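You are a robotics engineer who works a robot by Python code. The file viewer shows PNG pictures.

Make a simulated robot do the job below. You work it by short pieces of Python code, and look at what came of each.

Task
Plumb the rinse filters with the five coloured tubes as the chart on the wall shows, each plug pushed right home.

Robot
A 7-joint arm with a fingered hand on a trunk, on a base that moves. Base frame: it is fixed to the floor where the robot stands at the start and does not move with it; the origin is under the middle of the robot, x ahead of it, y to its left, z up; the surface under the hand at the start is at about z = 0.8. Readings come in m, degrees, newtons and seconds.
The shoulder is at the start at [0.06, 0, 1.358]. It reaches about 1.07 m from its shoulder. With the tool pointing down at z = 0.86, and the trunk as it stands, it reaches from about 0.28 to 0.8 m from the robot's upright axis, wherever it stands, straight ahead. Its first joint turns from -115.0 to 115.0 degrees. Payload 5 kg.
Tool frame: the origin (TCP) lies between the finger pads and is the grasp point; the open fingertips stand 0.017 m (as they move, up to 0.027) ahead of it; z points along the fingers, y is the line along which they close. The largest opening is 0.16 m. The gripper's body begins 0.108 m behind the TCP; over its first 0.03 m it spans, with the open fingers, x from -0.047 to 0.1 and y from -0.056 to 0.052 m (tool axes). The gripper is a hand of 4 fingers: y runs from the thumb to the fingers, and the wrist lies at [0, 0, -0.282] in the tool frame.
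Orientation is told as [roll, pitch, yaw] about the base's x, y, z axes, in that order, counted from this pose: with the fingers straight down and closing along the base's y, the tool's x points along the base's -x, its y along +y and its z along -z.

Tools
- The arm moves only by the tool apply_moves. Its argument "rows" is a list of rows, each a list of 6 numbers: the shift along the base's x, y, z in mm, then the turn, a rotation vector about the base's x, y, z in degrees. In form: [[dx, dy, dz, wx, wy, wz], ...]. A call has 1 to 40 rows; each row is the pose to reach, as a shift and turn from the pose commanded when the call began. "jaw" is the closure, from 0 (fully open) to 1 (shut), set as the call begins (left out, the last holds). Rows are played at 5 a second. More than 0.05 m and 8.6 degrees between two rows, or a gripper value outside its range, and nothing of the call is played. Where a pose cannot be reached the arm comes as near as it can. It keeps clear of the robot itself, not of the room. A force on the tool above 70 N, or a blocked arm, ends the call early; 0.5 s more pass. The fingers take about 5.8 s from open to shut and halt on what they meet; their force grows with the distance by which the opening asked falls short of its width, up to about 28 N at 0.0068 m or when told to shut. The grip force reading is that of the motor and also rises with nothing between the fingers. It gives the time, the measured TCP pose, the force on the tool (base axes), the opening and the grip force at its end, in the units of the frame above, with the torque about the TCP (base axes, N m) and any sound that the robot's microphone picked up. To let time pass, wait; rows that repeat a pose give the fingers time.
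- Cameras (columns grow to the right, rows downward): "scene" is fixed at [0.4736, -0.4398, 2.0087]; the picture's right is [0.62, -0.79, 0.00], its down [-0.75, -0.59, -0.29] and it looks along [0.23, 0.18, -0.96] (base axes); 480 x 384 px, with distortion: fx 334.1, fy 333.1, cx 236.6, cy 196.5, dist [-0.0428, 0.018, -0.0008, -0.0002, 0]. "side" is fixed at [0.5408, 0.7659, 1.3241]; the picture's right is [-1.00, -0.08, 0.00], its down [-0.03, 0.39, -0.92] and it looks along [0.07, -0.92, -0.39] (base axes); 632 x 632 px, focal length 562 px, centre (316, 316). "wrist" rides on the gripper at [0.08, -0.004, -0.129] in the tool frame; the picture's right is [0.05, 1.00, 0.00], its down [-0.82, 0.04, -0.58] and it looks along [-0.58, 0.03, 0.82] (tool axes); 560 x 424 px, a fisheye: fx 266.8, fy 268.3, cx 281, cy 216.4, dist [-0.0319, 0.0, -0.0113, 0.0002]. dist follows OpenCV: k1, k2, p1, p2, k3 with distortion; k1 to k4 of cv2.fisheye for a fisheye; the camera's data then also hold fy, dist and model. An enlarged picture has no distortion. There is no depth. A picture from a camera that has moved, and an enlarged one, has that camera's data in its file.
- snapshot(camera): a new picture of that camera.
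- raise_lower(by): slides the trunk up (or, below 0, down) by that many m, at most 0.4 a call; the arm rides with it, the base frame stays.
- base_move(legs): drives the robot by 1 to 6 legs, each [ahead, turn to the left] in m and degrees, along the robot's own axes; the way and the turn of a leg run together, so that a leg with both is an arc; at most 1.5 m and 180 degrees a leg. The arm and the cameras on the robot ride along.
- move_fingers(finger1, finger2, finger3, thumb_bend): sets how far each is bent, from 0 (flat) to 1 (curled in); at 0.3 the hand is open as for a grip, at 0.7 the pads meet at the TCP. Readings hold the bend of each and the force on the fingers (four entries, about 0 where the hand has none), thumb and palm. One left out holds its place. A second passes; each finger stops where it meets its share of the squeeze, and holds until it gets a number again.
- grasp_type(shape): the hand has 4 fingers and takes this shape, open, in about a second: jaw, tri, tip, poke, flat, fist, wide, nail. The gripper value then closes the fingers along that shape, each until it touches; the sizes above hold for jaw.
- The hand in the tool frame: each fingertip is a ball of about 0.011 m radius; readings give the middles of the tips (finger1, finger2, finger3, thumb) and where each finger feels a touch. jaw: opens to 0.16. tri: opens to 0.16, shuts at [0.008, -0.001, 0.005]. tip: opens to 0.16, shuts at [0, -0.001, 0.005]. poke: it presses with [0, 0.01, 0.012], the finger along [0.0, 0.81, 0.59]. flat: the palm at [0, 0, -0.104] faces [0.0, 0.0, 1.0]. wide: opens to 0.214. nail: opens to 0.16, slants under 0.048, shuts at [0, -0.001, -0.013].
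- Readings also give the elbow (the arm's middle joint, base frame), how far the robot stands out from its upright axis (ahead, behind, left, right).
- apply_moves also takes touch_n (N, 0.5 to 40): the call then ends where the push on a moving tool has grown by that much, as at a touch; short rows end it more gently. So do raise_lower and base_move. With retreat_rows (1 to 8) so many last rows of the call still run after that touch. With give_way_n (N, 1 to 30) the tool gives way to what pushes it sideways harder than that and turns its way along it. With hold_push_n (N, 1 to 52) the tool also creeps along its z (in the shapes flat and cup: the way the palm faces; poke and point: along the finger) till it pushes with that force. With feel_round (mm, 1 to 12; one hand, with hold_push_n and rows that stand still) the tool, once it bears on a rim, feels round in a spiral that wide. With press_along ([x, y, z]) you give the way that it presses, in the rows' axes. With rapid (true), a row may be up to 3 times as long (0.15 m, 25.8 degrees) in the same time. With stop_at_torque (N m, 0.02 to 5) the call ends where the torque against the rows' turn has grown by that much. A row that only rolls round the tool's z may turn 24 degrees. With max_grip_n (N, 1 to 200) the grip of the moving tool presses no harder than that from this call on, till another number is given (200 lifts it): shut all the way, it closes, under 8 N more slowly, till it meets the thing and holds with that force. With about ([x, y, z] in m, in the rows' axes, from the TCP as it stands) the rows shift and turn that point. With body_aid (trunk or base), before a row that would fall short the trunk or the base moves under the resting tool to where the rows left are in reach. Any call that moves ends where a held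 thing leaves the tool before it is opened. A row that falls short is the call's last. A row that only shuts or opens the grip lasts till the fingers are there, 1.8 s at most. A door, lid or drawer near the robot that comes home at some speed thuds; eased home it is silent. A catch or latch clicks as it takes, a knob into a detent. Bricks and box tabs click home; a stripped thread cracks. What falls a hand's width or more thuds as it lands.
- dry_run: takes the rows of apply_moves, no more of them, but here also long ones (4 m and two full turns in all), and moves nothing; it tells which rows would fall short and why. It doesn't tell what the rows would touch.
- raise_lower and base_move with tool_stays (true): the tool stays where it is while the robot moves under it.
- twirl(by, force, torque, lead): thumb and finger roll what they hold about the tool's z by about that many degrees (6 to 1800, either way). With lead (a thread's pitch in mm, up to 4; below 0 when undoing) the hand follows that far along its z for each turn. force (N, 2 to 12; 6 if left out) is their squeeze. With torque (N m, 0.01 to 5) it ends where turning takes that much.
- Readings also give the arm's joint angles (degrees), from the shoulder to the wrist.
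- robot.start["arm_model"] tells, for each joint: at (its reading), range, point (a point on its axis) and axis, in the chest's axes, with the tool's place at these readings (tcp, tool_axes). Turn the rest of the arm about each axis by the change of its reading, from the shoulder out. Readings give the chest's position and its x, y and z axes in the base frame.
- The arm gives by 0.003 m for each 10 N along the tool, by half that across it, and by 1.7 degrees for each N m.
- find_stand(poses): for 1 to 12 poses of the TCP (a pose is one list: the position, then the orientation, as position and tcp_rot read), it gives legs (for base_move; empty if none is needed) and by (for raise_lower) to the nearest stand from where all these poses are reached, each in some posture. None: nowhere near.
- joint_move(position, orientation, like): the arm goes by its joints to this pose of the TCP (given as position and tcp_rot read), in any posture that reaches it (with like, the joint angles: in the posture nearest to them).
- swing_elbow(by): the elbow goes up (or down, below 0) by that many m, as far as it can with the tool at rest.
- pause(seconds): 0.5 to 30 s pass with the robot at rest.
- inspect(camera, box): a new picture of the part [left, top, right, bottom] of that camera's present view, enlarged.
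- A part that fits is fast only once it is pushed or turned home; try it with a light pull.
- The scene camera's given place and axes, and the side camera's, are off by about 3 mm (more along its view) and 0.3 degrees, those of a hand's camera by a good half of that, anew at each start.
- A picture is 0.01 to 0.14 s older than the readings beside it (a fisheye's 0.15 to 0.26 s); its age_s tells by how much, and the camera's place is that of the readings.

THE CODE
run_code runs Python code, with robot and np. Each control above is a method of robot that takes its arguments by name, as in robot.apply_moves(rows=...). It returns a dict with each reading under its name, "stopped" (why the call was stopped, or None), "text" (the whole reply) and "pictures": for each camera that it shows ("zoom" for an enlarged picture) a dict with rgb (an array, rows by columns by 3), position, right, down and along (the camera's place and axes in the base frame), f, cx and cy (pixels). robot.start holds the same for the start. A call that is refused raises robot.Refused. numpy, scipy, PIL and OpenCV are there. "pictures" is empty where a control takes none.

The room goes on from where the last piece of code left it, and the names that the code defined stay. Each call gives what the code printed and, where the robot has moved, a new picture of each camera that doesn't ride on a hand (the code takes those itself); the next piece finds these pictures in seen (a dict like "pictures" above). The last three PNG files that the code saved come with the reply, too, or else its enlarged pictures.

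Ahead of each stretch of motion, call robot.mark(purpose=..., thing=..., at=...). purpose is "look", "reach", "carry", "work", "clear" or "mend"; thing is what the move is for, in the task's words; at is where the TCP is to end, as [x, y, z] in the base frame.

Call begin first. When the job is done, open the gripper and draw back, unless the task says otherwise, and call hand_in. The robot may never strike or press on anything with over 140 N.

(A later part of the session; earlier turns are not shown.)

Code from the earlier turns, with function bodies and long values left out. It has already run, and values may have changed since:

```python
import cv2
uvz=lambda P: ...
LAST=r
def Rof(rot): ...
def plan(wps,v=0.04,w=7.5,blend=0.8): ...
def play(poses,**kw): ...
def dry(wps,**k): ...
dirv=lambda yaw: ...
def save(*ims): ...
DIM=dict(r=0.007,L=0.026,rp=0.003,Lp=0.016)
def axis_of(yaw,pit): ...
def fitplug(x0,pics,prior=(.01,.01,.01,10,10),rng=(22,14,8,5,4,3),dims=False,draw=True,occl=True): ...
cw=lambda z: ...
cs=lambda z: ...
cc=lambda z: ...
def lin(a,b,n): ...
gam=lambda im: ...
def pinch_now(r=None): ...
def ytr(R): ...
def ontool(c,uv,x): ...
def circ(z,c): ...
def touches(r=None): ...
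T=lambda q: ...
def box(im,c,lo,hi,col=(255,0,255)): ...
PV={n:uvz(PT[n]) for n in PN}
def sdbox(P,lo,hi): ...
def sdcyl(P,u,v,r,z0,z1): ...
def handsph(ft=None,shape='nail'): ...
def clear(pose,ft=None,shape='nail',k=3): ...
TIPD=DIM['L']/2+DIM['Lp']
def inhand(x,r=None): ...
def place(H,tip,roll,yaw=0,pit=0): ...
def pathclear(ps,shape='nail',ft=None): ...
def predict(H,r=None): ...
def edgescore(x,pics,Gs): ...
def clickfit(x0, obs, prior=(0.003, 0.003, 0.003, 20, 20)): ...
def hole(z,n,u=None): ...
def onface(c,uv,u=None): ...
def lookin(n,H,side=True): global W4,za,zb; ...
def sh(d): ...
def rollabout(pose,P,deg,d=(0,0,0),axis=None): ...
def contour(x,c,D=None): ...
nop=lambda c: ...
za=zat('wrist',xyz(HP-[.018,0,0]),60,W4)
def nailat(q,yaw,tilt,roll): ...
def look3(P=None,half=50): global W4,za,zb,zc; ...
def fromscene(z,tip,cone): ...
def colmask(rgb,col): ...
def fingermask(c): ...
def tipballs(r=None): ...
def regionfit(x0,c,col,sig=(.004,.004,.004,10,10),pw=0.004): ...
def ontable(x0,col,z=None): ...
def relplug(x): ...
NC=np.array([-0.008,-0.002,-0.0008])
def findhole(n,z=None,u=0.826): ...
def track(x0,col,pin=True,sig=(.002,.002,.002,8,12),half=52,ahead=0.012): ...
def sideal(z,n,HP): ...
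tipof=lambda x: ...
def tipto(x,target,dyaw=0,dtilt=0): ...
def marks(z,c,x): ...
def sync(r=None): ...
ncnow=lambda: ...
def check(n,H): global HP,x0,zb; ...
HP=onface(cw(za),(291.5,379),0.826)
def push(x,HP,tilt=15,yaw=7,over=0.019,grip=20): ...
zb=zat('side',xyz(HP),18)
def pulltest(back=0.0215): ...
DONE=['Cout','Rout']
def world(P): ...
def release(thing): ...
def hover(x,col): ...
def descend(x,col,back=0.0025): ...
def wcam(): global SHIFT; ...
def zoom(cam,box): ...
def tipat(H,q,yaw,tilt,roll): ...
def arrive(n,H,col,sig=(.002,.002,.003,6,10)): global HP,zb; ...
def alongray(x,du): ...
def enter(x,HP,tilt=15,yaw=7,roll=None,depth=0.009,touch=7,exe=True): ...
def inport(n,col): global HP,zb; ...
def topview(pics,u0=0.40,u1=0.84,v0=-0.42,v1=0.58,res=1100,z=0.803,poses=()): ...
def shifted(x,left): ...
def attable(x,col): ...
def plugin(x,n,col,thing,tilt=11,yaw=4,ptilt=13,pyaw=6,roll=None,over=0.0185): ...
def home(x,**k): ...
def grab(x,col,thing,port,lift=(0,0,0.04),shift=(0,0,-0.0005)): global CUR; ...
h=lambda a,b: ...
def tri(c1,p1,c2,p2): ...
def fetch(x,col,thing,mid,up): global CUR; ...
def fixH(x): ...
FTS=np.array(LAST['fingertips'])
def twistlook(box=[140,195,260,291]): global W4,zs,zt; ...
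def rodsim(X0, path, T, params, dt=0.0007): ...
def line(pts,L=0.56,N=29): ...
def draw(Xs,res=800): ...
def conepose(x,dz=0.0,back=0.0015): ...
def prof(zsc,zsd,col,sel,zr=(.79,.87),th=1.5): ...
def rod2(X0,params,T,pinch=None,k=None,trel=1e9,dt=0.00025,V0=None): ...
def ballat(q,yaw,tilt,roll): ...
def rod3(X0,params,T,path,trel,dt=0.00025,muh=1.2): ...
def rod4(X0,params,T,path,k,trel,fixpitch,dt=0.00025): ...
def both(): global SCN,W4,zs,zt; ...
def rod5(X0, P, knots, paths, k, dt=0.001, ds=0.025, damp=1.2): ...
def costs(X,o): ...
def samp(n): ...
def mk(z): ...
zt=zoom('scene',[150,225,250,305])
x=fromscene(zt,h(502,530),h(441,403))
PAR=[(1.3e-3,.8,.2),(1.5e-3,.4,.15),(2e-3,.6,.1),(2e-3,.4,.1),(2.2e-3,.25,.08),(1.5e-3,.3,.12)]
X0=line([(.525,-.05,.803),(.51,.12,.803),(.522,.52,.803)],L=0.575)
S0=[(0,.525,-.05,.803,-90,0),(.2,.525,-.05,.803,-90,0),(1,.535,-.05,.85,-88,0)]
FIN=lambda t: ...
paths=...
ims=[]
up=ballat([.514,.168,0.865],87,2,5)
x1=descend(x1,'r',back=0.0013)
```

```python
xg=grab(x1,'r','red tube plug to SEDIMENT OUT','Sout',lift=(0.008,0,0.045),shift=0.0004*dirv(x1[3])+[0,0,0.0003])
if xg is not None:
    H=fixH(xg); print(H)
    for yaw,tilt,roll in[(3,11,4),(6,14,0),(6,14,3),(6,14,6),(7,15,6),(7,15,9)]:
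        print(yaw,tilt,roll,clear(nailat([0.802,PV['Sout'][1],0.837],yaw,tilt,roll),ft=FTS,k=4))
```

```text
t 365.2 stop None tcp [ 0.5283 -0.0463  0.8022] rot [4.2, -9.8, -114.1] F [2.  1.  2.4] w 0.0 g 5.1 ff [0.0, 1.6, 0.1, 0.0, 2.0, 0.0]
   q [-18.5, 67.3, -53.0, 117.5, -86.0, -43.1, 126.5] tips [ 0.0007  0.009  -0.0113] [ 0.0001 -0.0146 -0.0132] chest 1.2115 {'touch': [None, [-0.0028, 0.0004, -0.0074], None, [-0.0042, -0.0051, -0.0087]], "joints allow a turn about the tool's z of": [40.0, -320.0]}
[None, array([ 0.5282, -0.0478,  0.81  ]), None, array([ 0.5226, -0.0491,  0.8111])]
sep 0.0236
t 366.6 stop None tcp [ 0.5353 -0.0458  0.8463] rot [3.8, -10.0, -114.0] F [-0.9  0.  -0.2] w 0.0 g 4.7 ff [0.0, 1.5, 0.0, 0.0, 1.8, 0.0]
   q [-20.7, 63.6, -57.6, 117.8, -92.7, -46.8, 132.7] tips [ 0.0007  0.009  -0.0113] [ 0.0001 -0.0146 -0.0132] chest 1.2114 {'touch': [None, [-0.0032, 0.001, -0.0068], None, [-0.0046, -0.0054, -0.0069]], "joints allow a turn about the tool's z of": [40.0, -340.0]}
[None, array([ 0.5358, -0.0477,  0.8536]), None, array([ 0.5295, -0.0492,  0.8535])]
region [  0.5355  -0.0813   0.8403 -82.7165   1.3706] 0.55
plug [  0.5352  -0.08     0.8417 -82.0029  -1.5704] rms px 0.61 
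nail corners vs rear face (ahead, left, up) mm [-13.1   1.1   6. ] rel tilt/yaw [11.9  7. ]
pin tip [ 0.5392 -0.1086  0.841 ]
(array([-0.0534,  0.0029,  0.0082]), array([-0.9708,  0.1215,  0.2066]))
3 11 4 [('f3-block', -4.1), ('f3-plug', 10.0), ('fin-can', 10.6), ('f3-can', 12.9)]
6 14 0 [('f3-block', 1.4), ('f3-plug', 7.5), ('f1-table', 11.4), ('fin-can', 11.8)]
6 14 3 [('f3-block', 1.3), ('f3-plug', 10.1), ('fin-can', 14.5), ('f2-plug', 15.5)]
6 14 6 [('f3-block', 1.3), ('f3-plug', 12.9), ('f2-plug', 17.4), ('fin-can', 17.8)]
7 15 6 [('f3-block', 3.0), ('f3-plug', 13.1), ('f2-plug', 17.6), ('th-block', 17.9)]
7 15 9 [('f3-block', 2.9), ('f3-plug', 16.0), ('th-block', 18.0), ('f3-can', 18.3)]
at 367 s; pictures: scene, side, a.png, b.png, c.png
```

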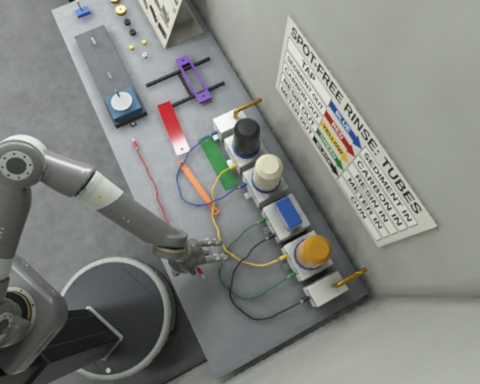

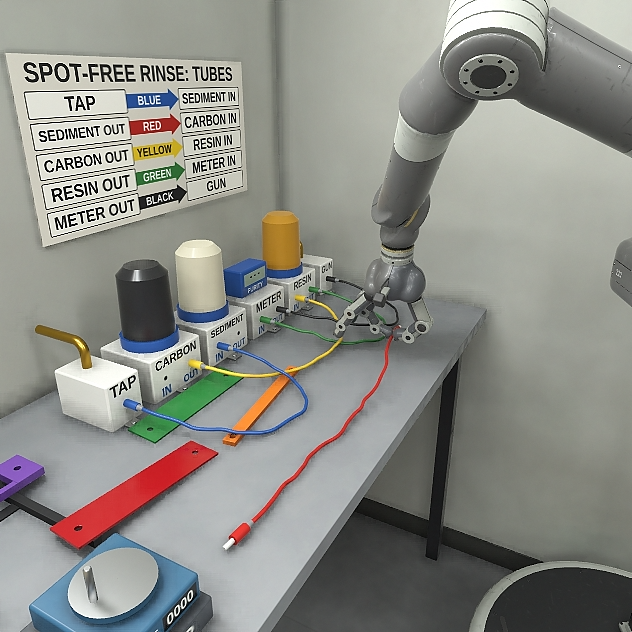

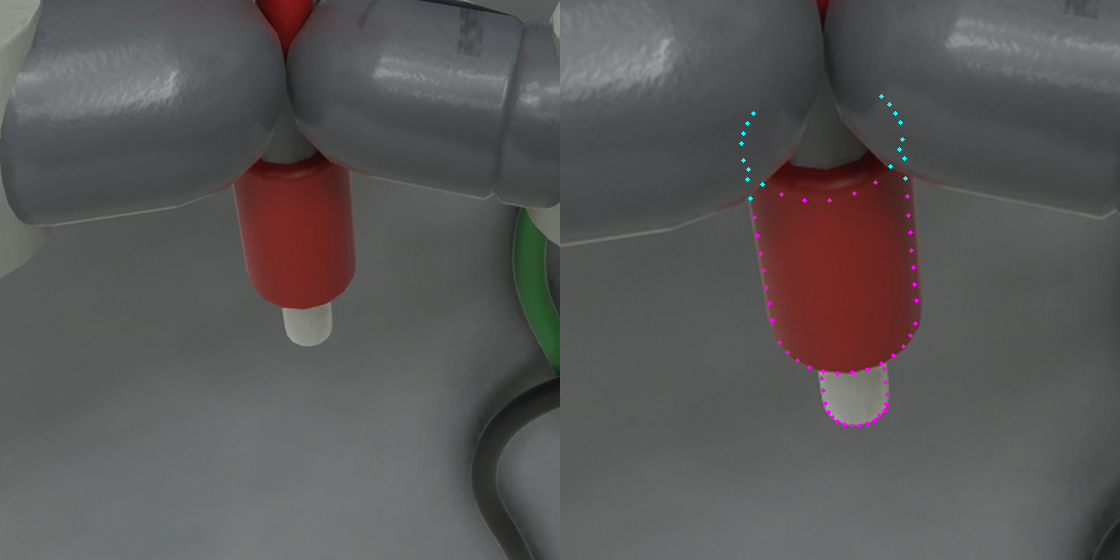

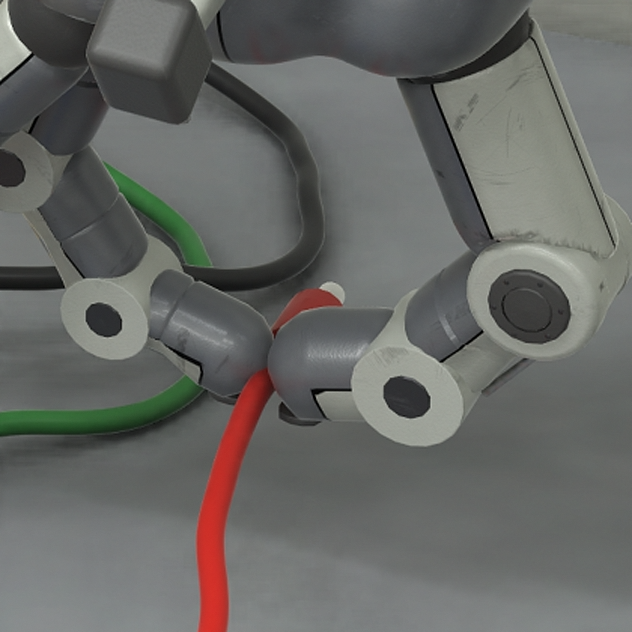

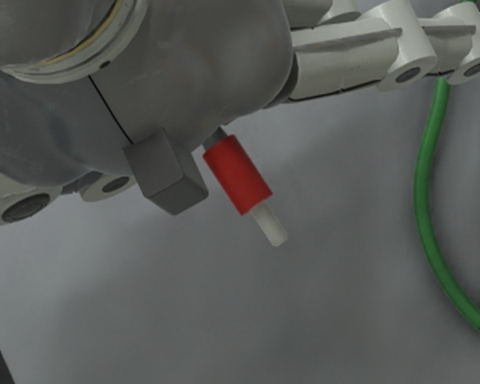

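```python
wp=[nailat([.635,-.03,.89],-66,9,4),nailat([.73,.02,.892],-16,8,4),tipat(H,[0.79,0.066,0.875],0,7,4),tipat(H,PV['Sout']+[-0.02,0.002,0.009],1,7,4),tipat(H,PV['Sout']+[-0.010,0.002,-0.001],1,7,4)]
ps=plan(wp,v=.018,w=6); print(pathclear(ps)); d=dry(wp); print(d)
if 'every row' in d and pathclear(ps)[0]>2:
    r=play(ps+[ps[-1]]); x1=arrive('Sout',H,'r'); print(LAST['fingertips'])
```

```text
(16.9, 'f3-plug')
every row is in reach

t 371.6 stop None tcp [0.7639 0.0636 0.8384] rot [4.2, -7.3, -23.5] F [-0.8  0.7 -0.7] w 0.0 g 5.0 ff [0.1, 1.6, 0.0, 0.0, 2.0, 0.1]
   q [-3.1, 72.5, -47.1, 71.4, -99.1, -63.8, 74.4] tips [ 0.0007  0.009  -0.0113] [ 0.0001 -0.0146 -0.0132] chest 1.2129 {'touch': [None, [-0.003, 0.0017, -0.0077], None, [-0.0047, -0.0047, -0.0071]], "joints allow a turn about the tool's z of": [90.0, -250.0]}
hole [0.826  0.0702 0.8383] score 0.85 px [317.192  360.1221]
region [ 0.7935  0.0644  0.8355  6.0431 -3.0885] 0.56
plug [0.7916 0.064  0.8364 6.6741 1.4058] rms px 0.57 
depth factor 0.95
plug [ 0.7855  0.0635  0.8417  6.3745 -0.6534] rms px 0.45 
nail corners vs rear face (ahead, left, up) mm [-1.6  0.2 -0.5] rel tilt/yaw [8.3 5. ]
tip-hole [-0.0119 -0.0035  0.003 ] (array([-0.6, -0.5,  0.1]), array([ 0.8, -0.4, -1.3]), array([-0.1,  0.5,  0.6]))
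[[0.0296, 0.102, 0.0008], [0.0007, 0.009, -0.0113], [-0.0301, 0.1023, 0.0006], [0.0001, -0.0146, -0.0132]]
at 372 s; pictures: scene, side, a.png, b.png, c.png
```

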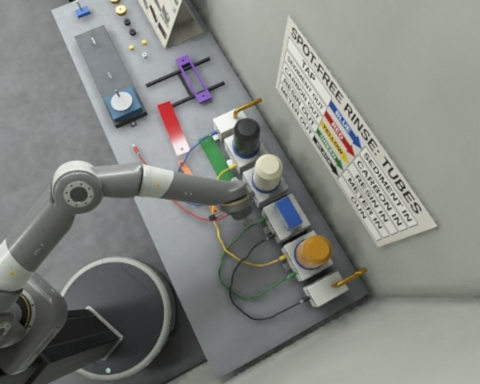

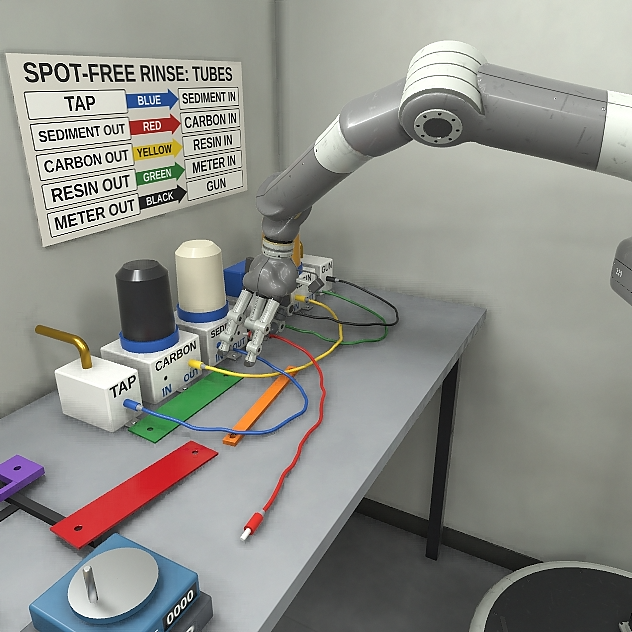

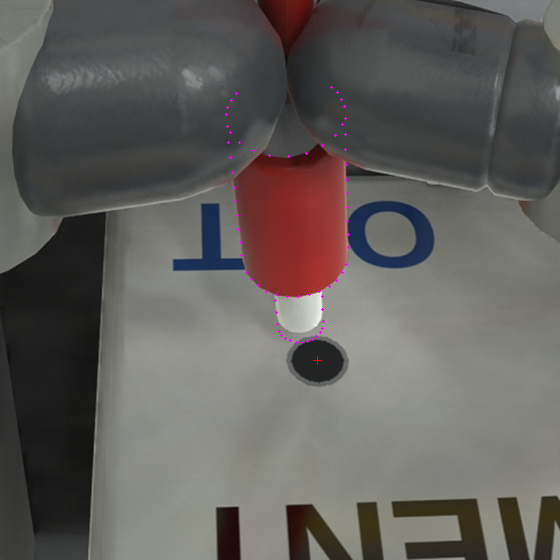

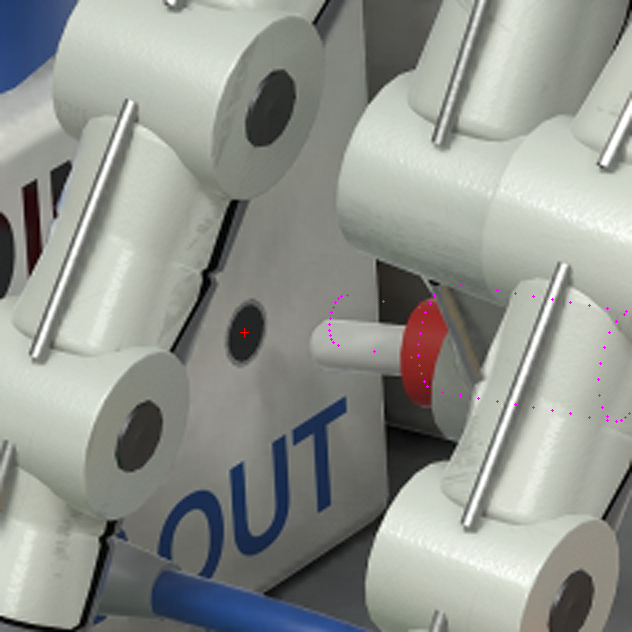

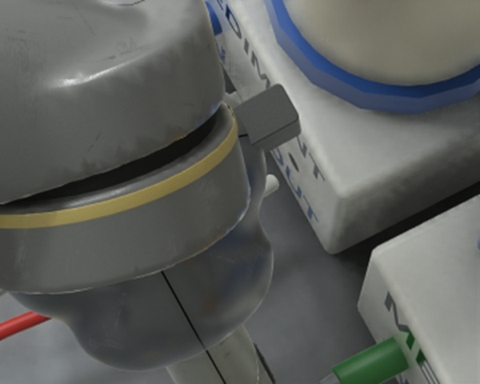

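```python
c=cw(za); c2=sideal(zb,'Sout',HP)
xc=clickfit(x1,[(c,'rear',(290,173)),(c,'front',(296,297)),(c,'tip',(299,333)),(c2,TIPD,(318,343)),(c2,DIM['L']/2,(421,352))],prior=(.006,.003,.006,10,10))
print(xc,tipof(xc)-HP); relplug(xc)
save(marks(za,c,xc),marks(zb,c2,xc))
```

```text
[ 0.7887  0.0639  0.8398  5.6444 -5.0585] [-0.0087 -0.0034 -0.001 ]
nail corners vs rear face (ahead, left, up) mm [-4.9 -0.1 -0. ] rel tilt/yaw [12.7  3.9]
at 372 s; pictures: a.png, b.png
```

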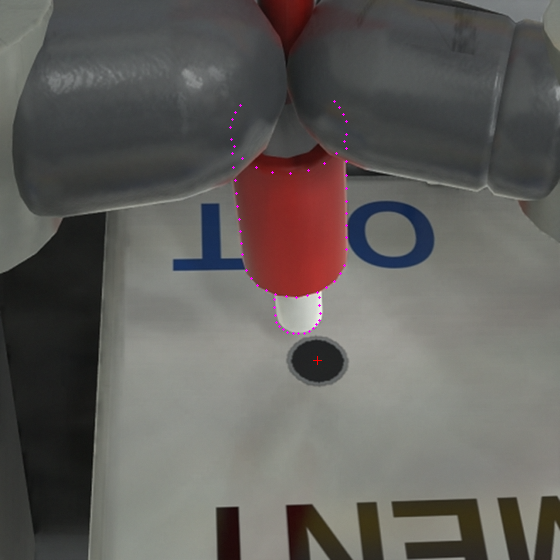

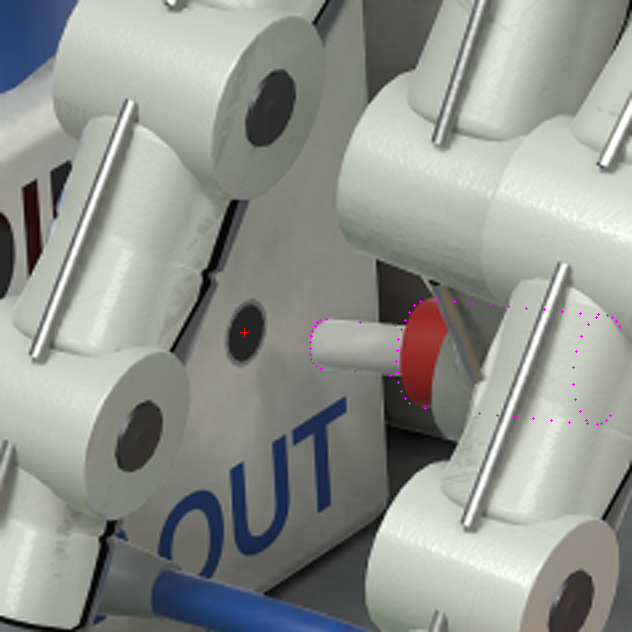

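```python
x2,im=plugin(xc,'Sout','r','red tube plug into SEDIMENT OUT',tilt=11,yaw=3.5,ptilt=14,pyaw=6.5,roll=4,over=0.0185)
if im is not None: look3(HP-[.016,0,0],52); zt=zoom('scene',[100,115,200,195]); save(za,im,cv2.resize(zt['rgb'],None,fx=2,fy=2,interpolation=cv2.INTER_CUBIC))
print(DONE)
```

```text
(10.9, 'f3-block') [('f3-block', 1.9), ('fin-can', 12.6), ('f2-plug', 12.9)]
t 373.8 stop None tcp [0.7785 0.0722 0.8345] rot [4.0, -11.0, -21.6] F [-2.7 -0.2 -1.6] w 0.0 g 8.1 ff [0.0, 1.8, 0.0, 0.1, 5.3, 0.1]
   q [-3.5, 73.1, -46.7, 71.3, -97.4, -59.7, 69.7] tips [ 0.0007  0.009  -0.0113] [ 0.0001 -0.0146 -0.0132] chest 1.2129 {'touch': [None, [-0.0027, 0.0004, -0.007], None, [-0.0051, -0.0057, -0.005]], "joints allow a turn about the tool's z of": [100.0, -250.0]}
[None, array([0.7798, 0.0721, 0.8419]), None, array([0.7829, 0.0663, 0.84  ])]
hole [0.826  0.0691 0.8376] score 0.46 px [268.8712 339.0669]
from grip and hole [ 0.8007  0.0695  0.8378 -0.8708 -0.4342]
plug [ 0.803   0.0692  0.8378 -0.2532 -0.311 ] rms px 0.45 
nail corners vs rear face (ahead, left, up) mm [-3.8  1.2 -0.6] rel tilt/yaw [11.  -3.7]
tip-hole [0.0059 0.     0.    ]
rear off [0.0002 0.0003] to go 0.010121768011069565 [('f3-block', 7.2), ('f2-plug', 13.0), ('fin-can', 17.1)]
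t 376.7 stop None tcp [0.7937 0.0717 0.832 ] rot [4.1, -13.4, -18.9] F [-41.5   0.5   1.9] w 0.0 g 20.3 ff [0.0, 21.0, 0.0, 0.1, 34.7, 0.0]
   q [-2.0, 74.3, -46.0, 69.0, -96.3, -58.1, 65.7] tips [ 0.0007  0.009  -0.0113] [ 0.0001 -0.0146 -0.0132] chest 1.2128 {'touch': [None, [0.0, 0.0028, -0.0076], None, [-0.0052, -0.0051, -0.0039]], "joints allow a turn about the tool's z of": [100.0, -240.0], 'heard': 'snap'}
[None, array([0.7917, 0.0738, 0.8396]), None, array([0.7985, 0.0667, 0.8366])]
t 378.1 stop None tcp [0.7874 0.0711 0.8338] rot [4.1, -14.1, -18.9] F [ 2.2 -0.9  0.3] w 0.0 g 19.8 ff [0.1, 7.1, 0.0, 0.1, 11.0, 0.0]
   q [-3.2, 72.7, -45.9, 72.5, -95.3, -56.3, 62.6] tips [ 0.0008  0.0082 -0.0108] [ 0.0003 -0.0139 -0.0137] chest 1.2129 {'touch': [None, [-0.0037, 0.0005, -0.0062], None, [-0.0057, -0.0047, -0.0046]], "joints allow a turn about the tool's z of": [110.0, -240.0]}
['Cout', 'Rout', 'Rin', 'Min', 'tap', 'Sin', 'gun', 'Mout', 'Sout']
at 378 s; pictures: scene, side, a.png, b.png, c.png
```

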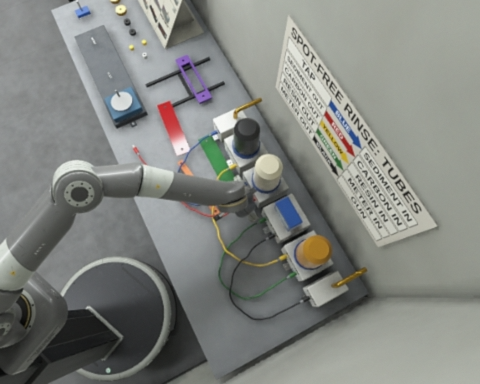

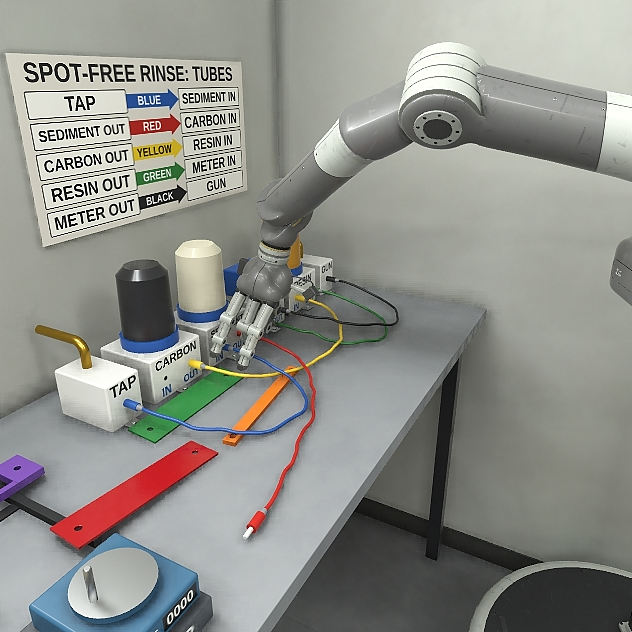

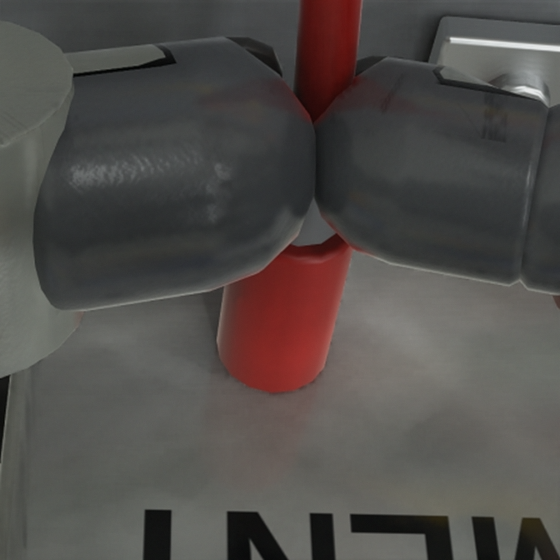

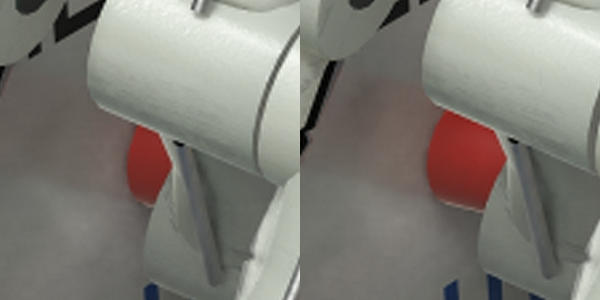

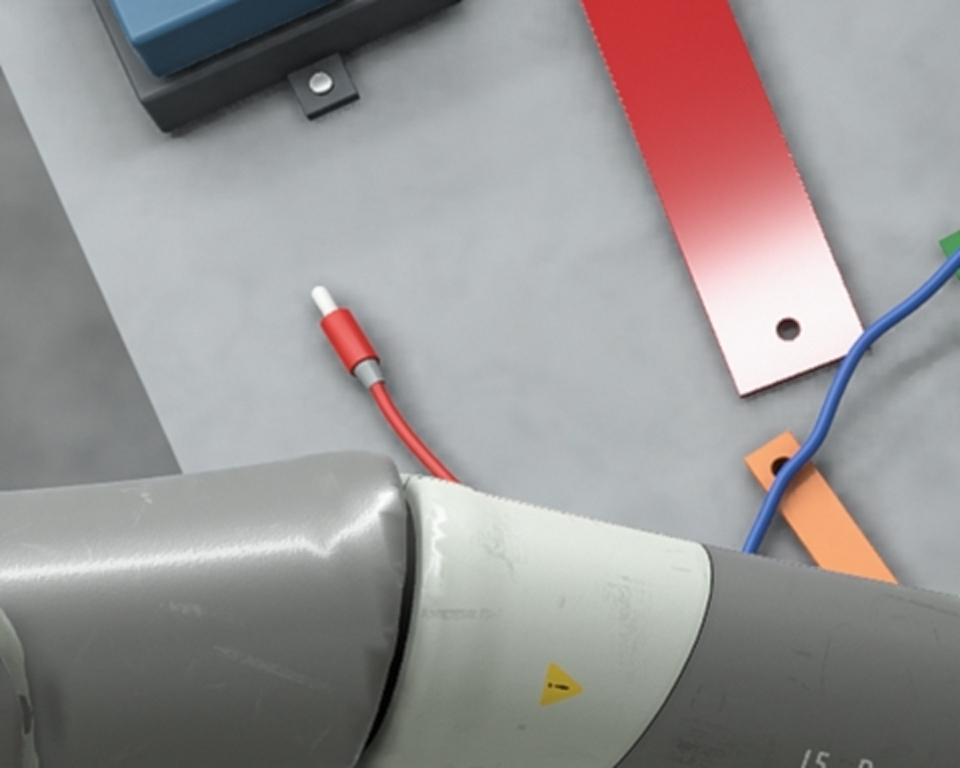

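```python
TILT,ROLL=11,3.6
x=fromscene(zt,h(318,288),h(375,384)); print(x)
up=release('red tube plug in SEDIMENT OUT')
x1=fetch(x,'r','red tube plug',[nailat([0.735,0.10,0.915],16,13,4),nailat([x[0]+0.015,x[1]-0.04,0.895],x[3]-4,11,3.6)],up)
```

```text
len 0.051335321153173345
[ 0.5125  0.4672  0.8058 94.7751  0.    ]
t 379.4 stop None tcp [0.7883 0.0723 0.8329] rot [4.1, -14.2, -18.7] F [0.5 0.3 0.7] w 0.0192 g 0.0 ff [0.0, 0.0, 0.0, 0.0, 0.1, 0.0]
   q [-3.2, 72.6, -45.8, 72.7, -95.3, -56.2, 62.4] tips [-0.0004  0.0204 -0.0118] [-0.0005 -0.0228 -0.0139] chest 1.2129 {'mean force': [0.51, -0.7, -0.2], "joints allow a turn about the tool's z of": [110.0, -240.0]}
(7.3, 'th-plug') every row is in reach

t 383.7 stop None tcp [0.5124 0.444  0.8159] rot [3.8, -10.9, 69.8] F [-0.2 -0.3  0.9] w 0.0187 g 0.1 ff [0.1, 0.0, 0.1, 0.0, 0.1, 0.0]
   q [-36.5, 63.0, -33.6, 87.8, -104.6, -55.8, 7.4] tips [-0.0004  0.0204 -0.0118] [ 0.0006 -0.0217 -0.0143] chest 1.2117 {"joints allow a turn about the tool's z of": [160.0, -200.0]}
region [ 0.5135  0.4693  0.8054 95.7846  0.0157] 0.86
plug [ 0.5134  0.4695  0.8054 95.6231  0.0362] rms px 0.40 
nail corners vs rear face (ahead, left, up) mm [-3.3  0.4 13.4] rel tilt/yaw [10.9  1. ]
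at 384 s; pictures: scene, side, a.png, b.png, c.png
```

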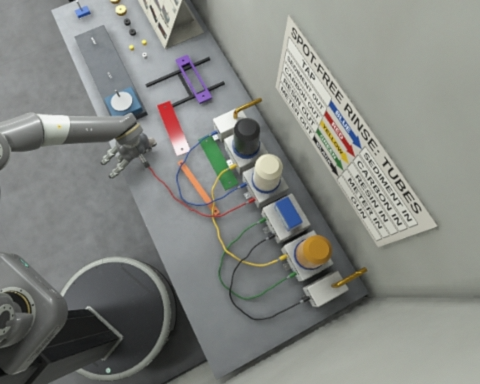

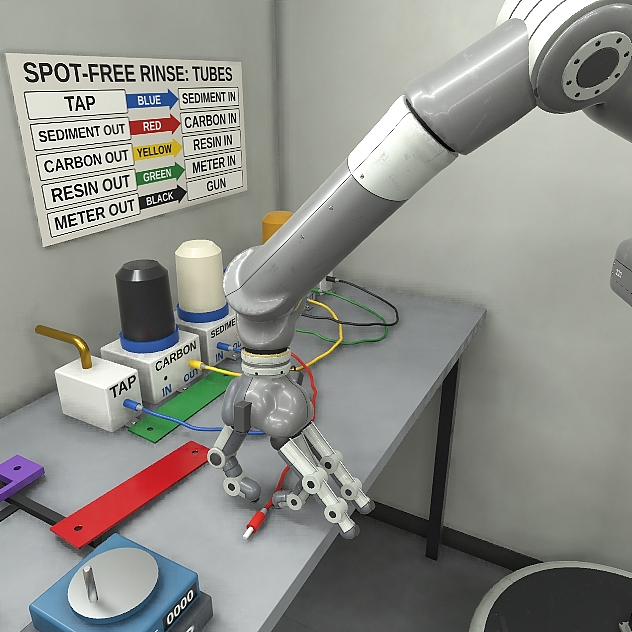

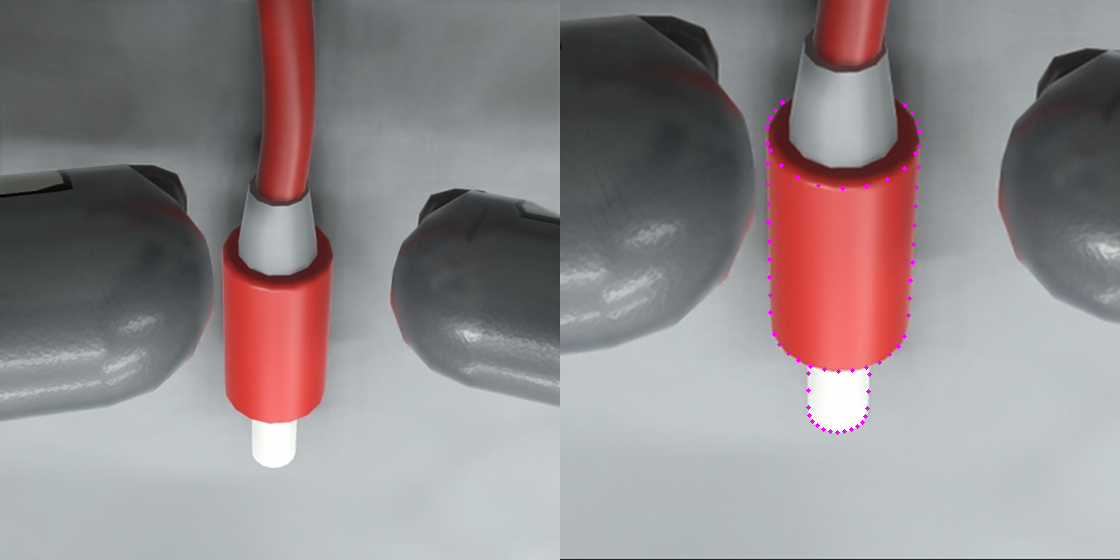

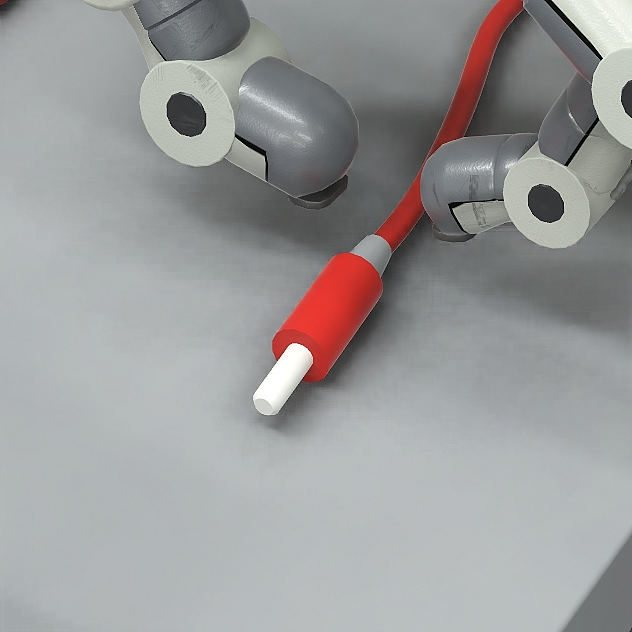

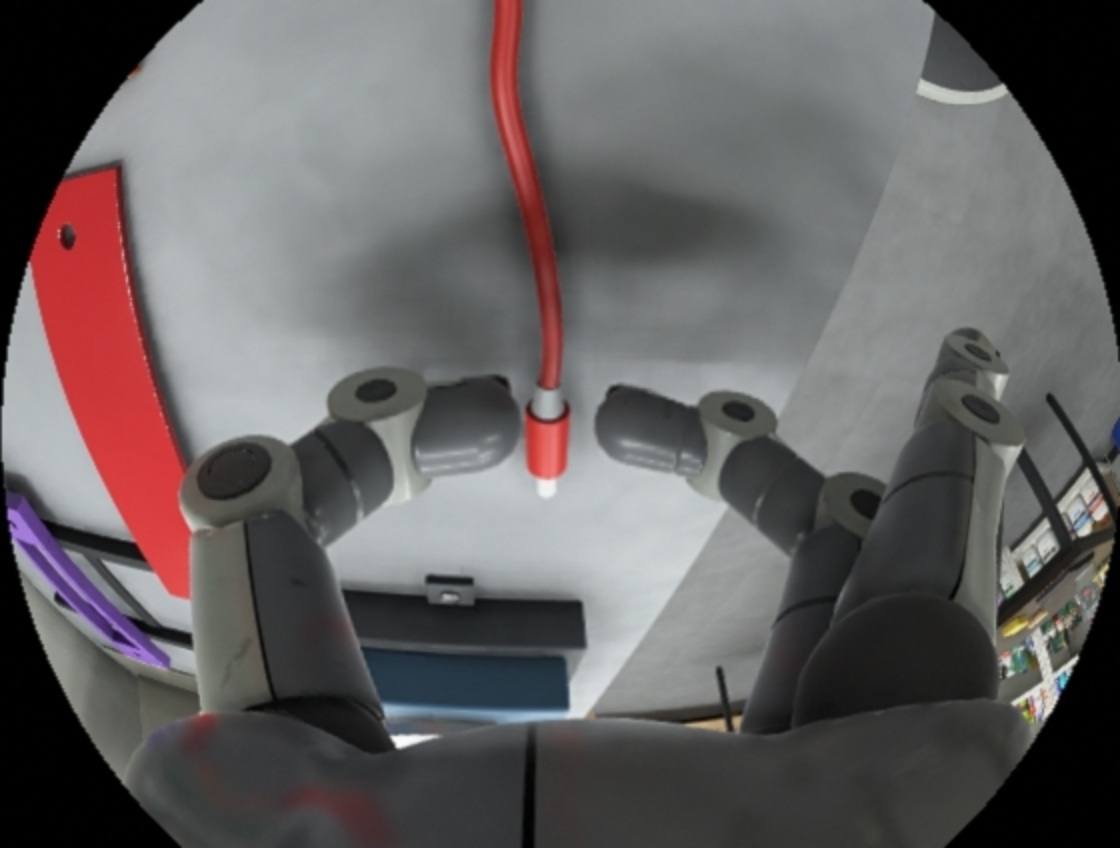

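```python
x1=descend(x1,'r',back=0.0015)
```

```text
t 385.9 stop stopped in row 7: the force on the tool changed by as much as was asked; the commanded pose now lies on the row's line, as far along as the tool got tcp [0.5117 0.4486 0.7994] rot [3.8, -10.8, 70.8] F [-0.1  0.1  0.8] w 0.0187 g 0.0 ff [0.1, 0.0, 0.1, 0.0, 1.5, 0.0]
   q [-36.1, 64.8, -32.9, 86.5, -104.2, -55.1, 6.2] tips [-0.0004  0.0204 -0.0118] [-0.0002 -0.0213 -0.0135] chest 1.2117 {'touch': [None, None, None, [0.0083, -0.023, -0.002]], "joints allow a turn about the tool's z of": [160.0, -200.0], 'stopped in row 7': "the force on the tool changed by as much as was asked; the commanded pose now lies on the row's line, as far along as the tool got"}
[None, None, None, array([0.5364, 0.4428, 0.7996])]
region [ 0.5141  0.4688  0.8055 95.7045 -0.2268] 0.81
plug [ 0.5141  0.469   0.8055 95.8303 -0.2258] rms px 0.46 
nail corners vs rear face (ahead, left, up) mm [ 0.9  1.3 -2.7] rel tilt/yaw [11.   0.1]
at 386 s; pictures: scene, side, a.png, b.png, c.png
```

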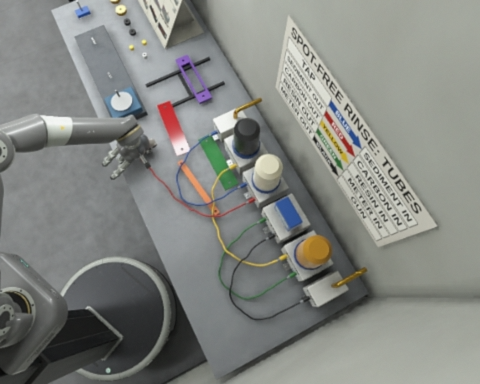

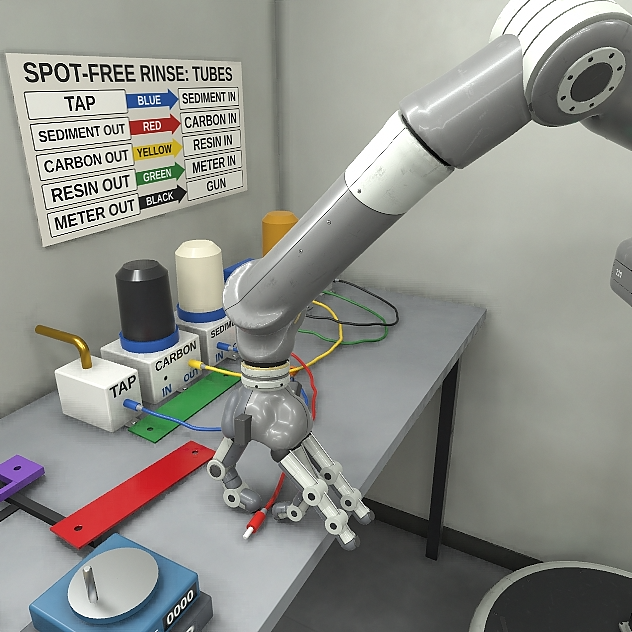

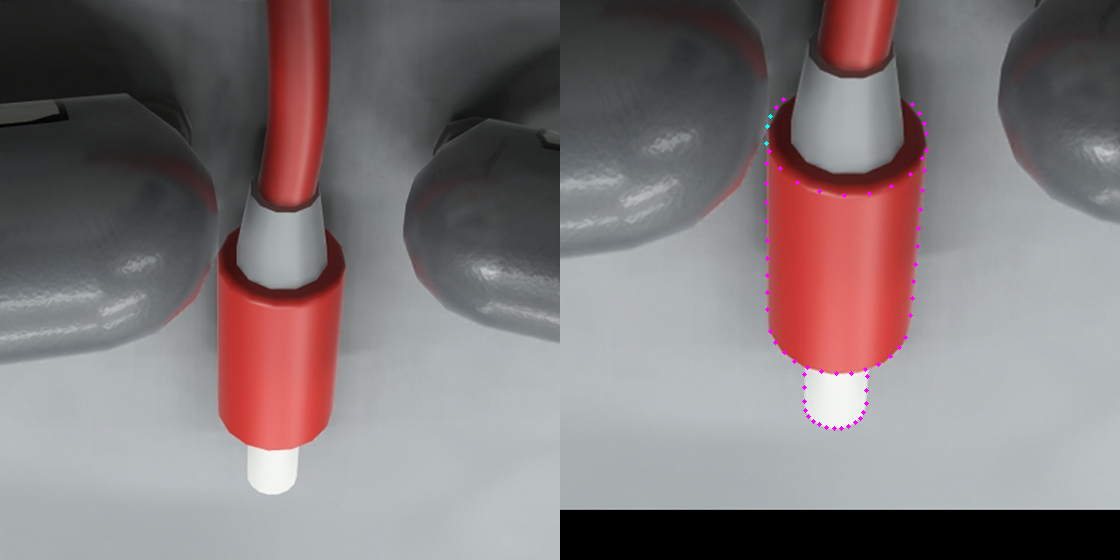

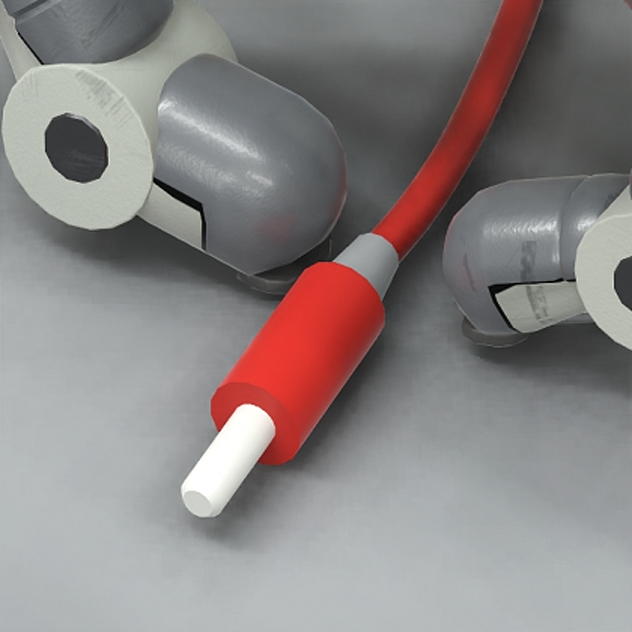

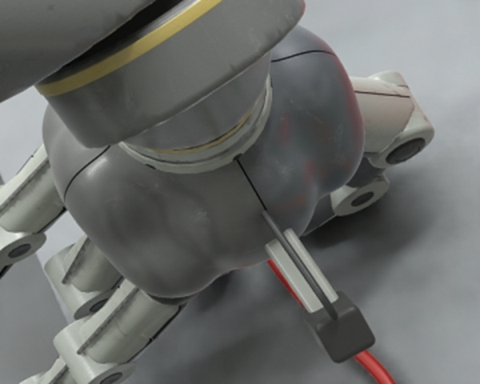

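```python
sync(); r=play([sh(-0.0025*dirv(x1[3])-0.0008*dirv(x1[3]+90)+[0,0,0.0003])]); x1=attable(x1,'r')
R_=Rof(LAST['tcp_rot']); ahead=(uvz(LAST['position']+R_@NC)-(x1[:3]-dirv(x1[3])*DIM['L']/2))@dirv(x1[3]); print(ahead)
if -0.0035<ahead<-0.0005:
    xg=grab(x1,'r','red tube plug to CARBON IN','Cin',lift=(0.008,-0.01,0.045),shift=(0,0,0))
    if xg is not None: H=fixH(xg); print(H)
```

```text
t 386.4 stop None tcp [0.5117 0.4451 0.7998] rot [3.8, -10.8, 70.8] F [-0.3  0.1  1. ] w 0.0187 g 0.0 ff [0.0, 0.1, 0.1, 0.0, 1.1, 0.1]
   q [-35.9, 64.7, -32.9, 86.8, -104.1, -55.1, 5.8] tips [-0.0004  0.0204 -0.0118] [ 0.     -0.0217 -0.0142] chest 1.2117 {'touch': [None, None, None, [0.0084, -0.0224, -0.002]], "joints allow a turn about the tool's z of": [160.0, -200.0]}
region [ 0.5142  0.4674  0.8055 95.717  -0.206 ] 0.81
plug [ 0.5141  0.4675  0.8055 95.7715 -0.1653] rms px 0.50 
nail corners vs rear face (ahead, left, up) mm [-0.8  1.1 -2.3] rel tilt/yaw [11.  0.]
-0.0008275372034386037
t 388.1 stop None tcp [0.5118 0.4451 0.7996] rot [3.8, -10.8, 70.8] F [-0.2 -0.6  0.3] w 0.0 g 4.7 ff [0.0, 1.6, 0.0, 0.0, 2.5, 0.1]
   q [-35.9, 64.7, -32.9, 86.7, -104.1, -55.1, 5.9] tips [ 0.      0.009  -0.0106] [-0.0002 -0.0142 -0.0136] chest 1.2117 {'mean force': [0.06, -0.15, 0.77], 'touch': [None, [-0.0032, 0.0006, -0.0067], None, [-0.0029, -0.0048, -0.0068]], "joints allow a turn about the tool's z of": [160.0, -200.0]}
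[None, array([0.5115, 0.447 , 0.8068]), None, array([0.5169, 0.4472, 0.8065])]
sep 0.0232
t 389.3 stop None tcp [0.521  0.4362 0.8451] rot [3.8, -10.8, 70.8] F [-0.1  0.8 -0.9] w 0.0 g 5.1 ff [0.0, 1.5, 0.0, 0.0, 1.7, 0.0]
   q [-36.1, 60.2, -34.9, 88.6, -106.1, -58.4, 7.7] tips [ 0.      0.009  -0.0106] [-0.0002 -0.0142 -0.0136] chest 1.2117 {'touch': [None, [-0.0034, -0.0001, -0.0055], None, [-0.0034, -0.005, -0.0069]], "joints allow a turn about the tool's z of": [160.0, -200.0]}
[None, array([0.5212, 0.4385, 0.8511]), None, array([0.5262, 0.4388, 0.8522])]
region [  0.5185   0.464    0.8437 101.8076  -2.562 ] 0.6
plug [  0.5188   0.4625   0.845  101.8648  -3.3133] rms px 0.41 
nail corners vs rear face (ahead, left, up) mm [-5.9 -0.   1.4] rel tilt/yaw [14.5  5.9]
pin tip [0.5129 0.4907 0.8433]
(array([-0.0514,  0.0027,  0.0099]), array([-0.9629,  0.1024,  0.2497]))
at 389 s; pictures: scene, side, a.png, b.png, c.png
```

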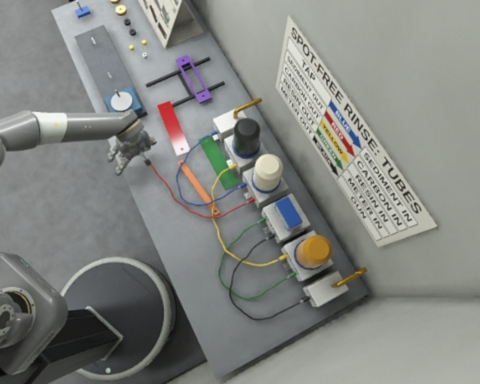

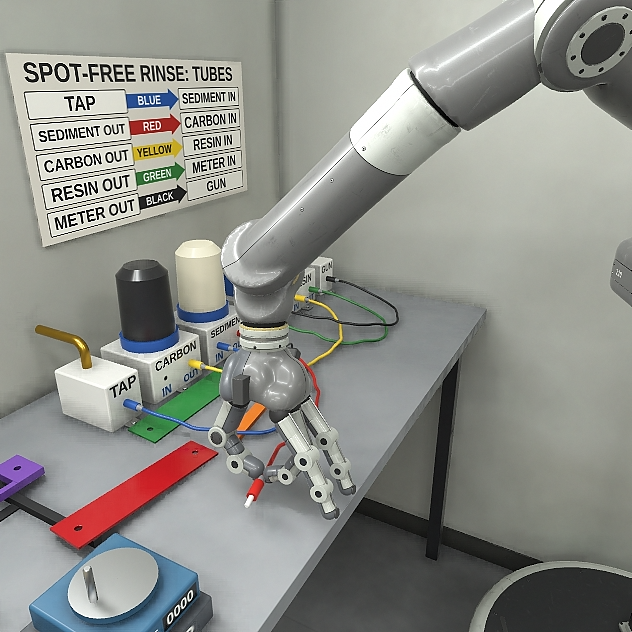

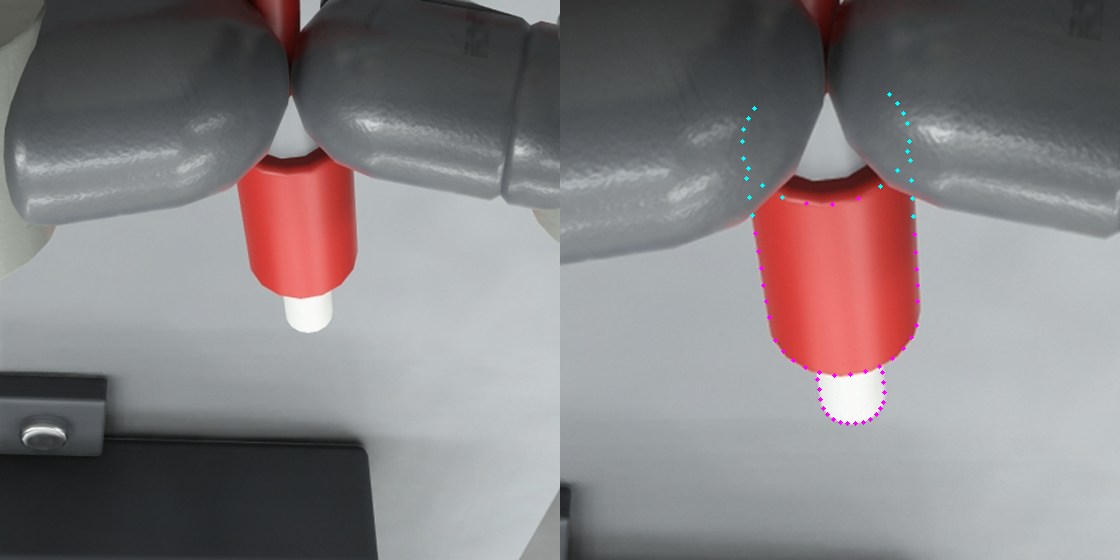

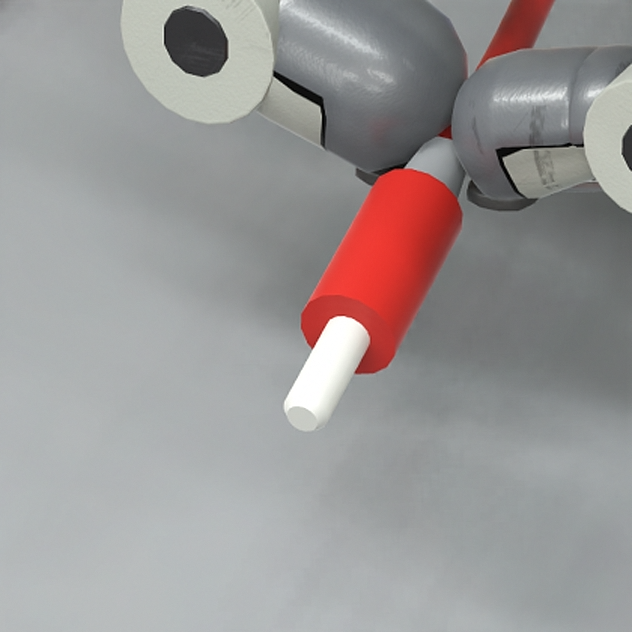

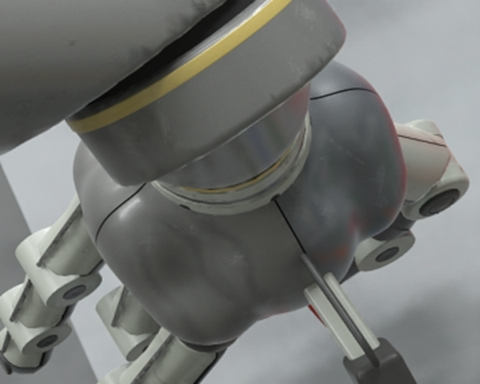

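```python
wp=[nailat([.58,.41,.895],70,10,5),tipat(H,[0.78,0.292,0.89],4,10,9),tipat(H,PV['Cin']+[-0.02,0.002,0.012],1,9,10),tipat(H,PV['Cin']+[-0.010,0.002,0.0],1,9,10)]
ps=plan(wp,v=.018,w=5.5); d=dry(wp); print(pathclear(ps),d)
if 'every row' in d and pathclear(ps)[0]>-1:
    r=play(ps+[ps[-1]]); x1=arrive('Cin',H,'r'); print(LAST['fingertips'])
```

```text
(6.0, 'f3-plug') every row is in reach

t 394.5 stop None tcp [0.764  0.28   0.8379] rot [10.0, -9.1, -24.6] F [-1.   0.7 -0.7] w 0.0 g 5.1 ff [0.0, 1.6, 0.1, 0.1, 1.7, 0.1]
   q [-14.9, 74.4, -43.9, 63.8, -98.8, -61.6, 91.4] tips [ 0.      0.009  -0.0106] [-0.0002 -0.0142 -0.0136] chest 1.2117 {'touch': [None, [-0.0029, 0.0014, -0.0066], None, [-0.0039, -0.0052, -0.0074]], "joints allow a turn about the tool's z of": [80.0, -270.0]}
hole [0.826  0.2861 0.8378] score 0.85 px [312.6547 359.8696]
region [ 0.7913  0.2818  0.837   8.2771 -4.1292] 0.49
plug [ 0.7905  0.2817  0.8377  8.7912 -4.394 ] rms px 0.32 
depth factor 0.9875
plug [ 0.7889  0.2814  0.8388  8.8857 -4.4959] rms px 0.23 
nail corners vs rear face (ahead, left, up) mm [-3.4 -0.2 -0.3] rel tilt/yaw [14.9  6.7]
tip-hole [-0.0086 -0.0003 -0.0012] (array([-0.3, -1.7,  0.2]), array([-1.1, -0.9, -0.1]), array([ 0.7,  1.3, -0. ]))
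[[0.0298, 0.1064, -0.0004], [0.0, 0.009, -0.0106], [-0.0304, 0.1006, 0.0008], [-0.0002, -0.0142, -0.0136]]
at 394 s; pictures: scene, side, a.png, b.png, c.png
```

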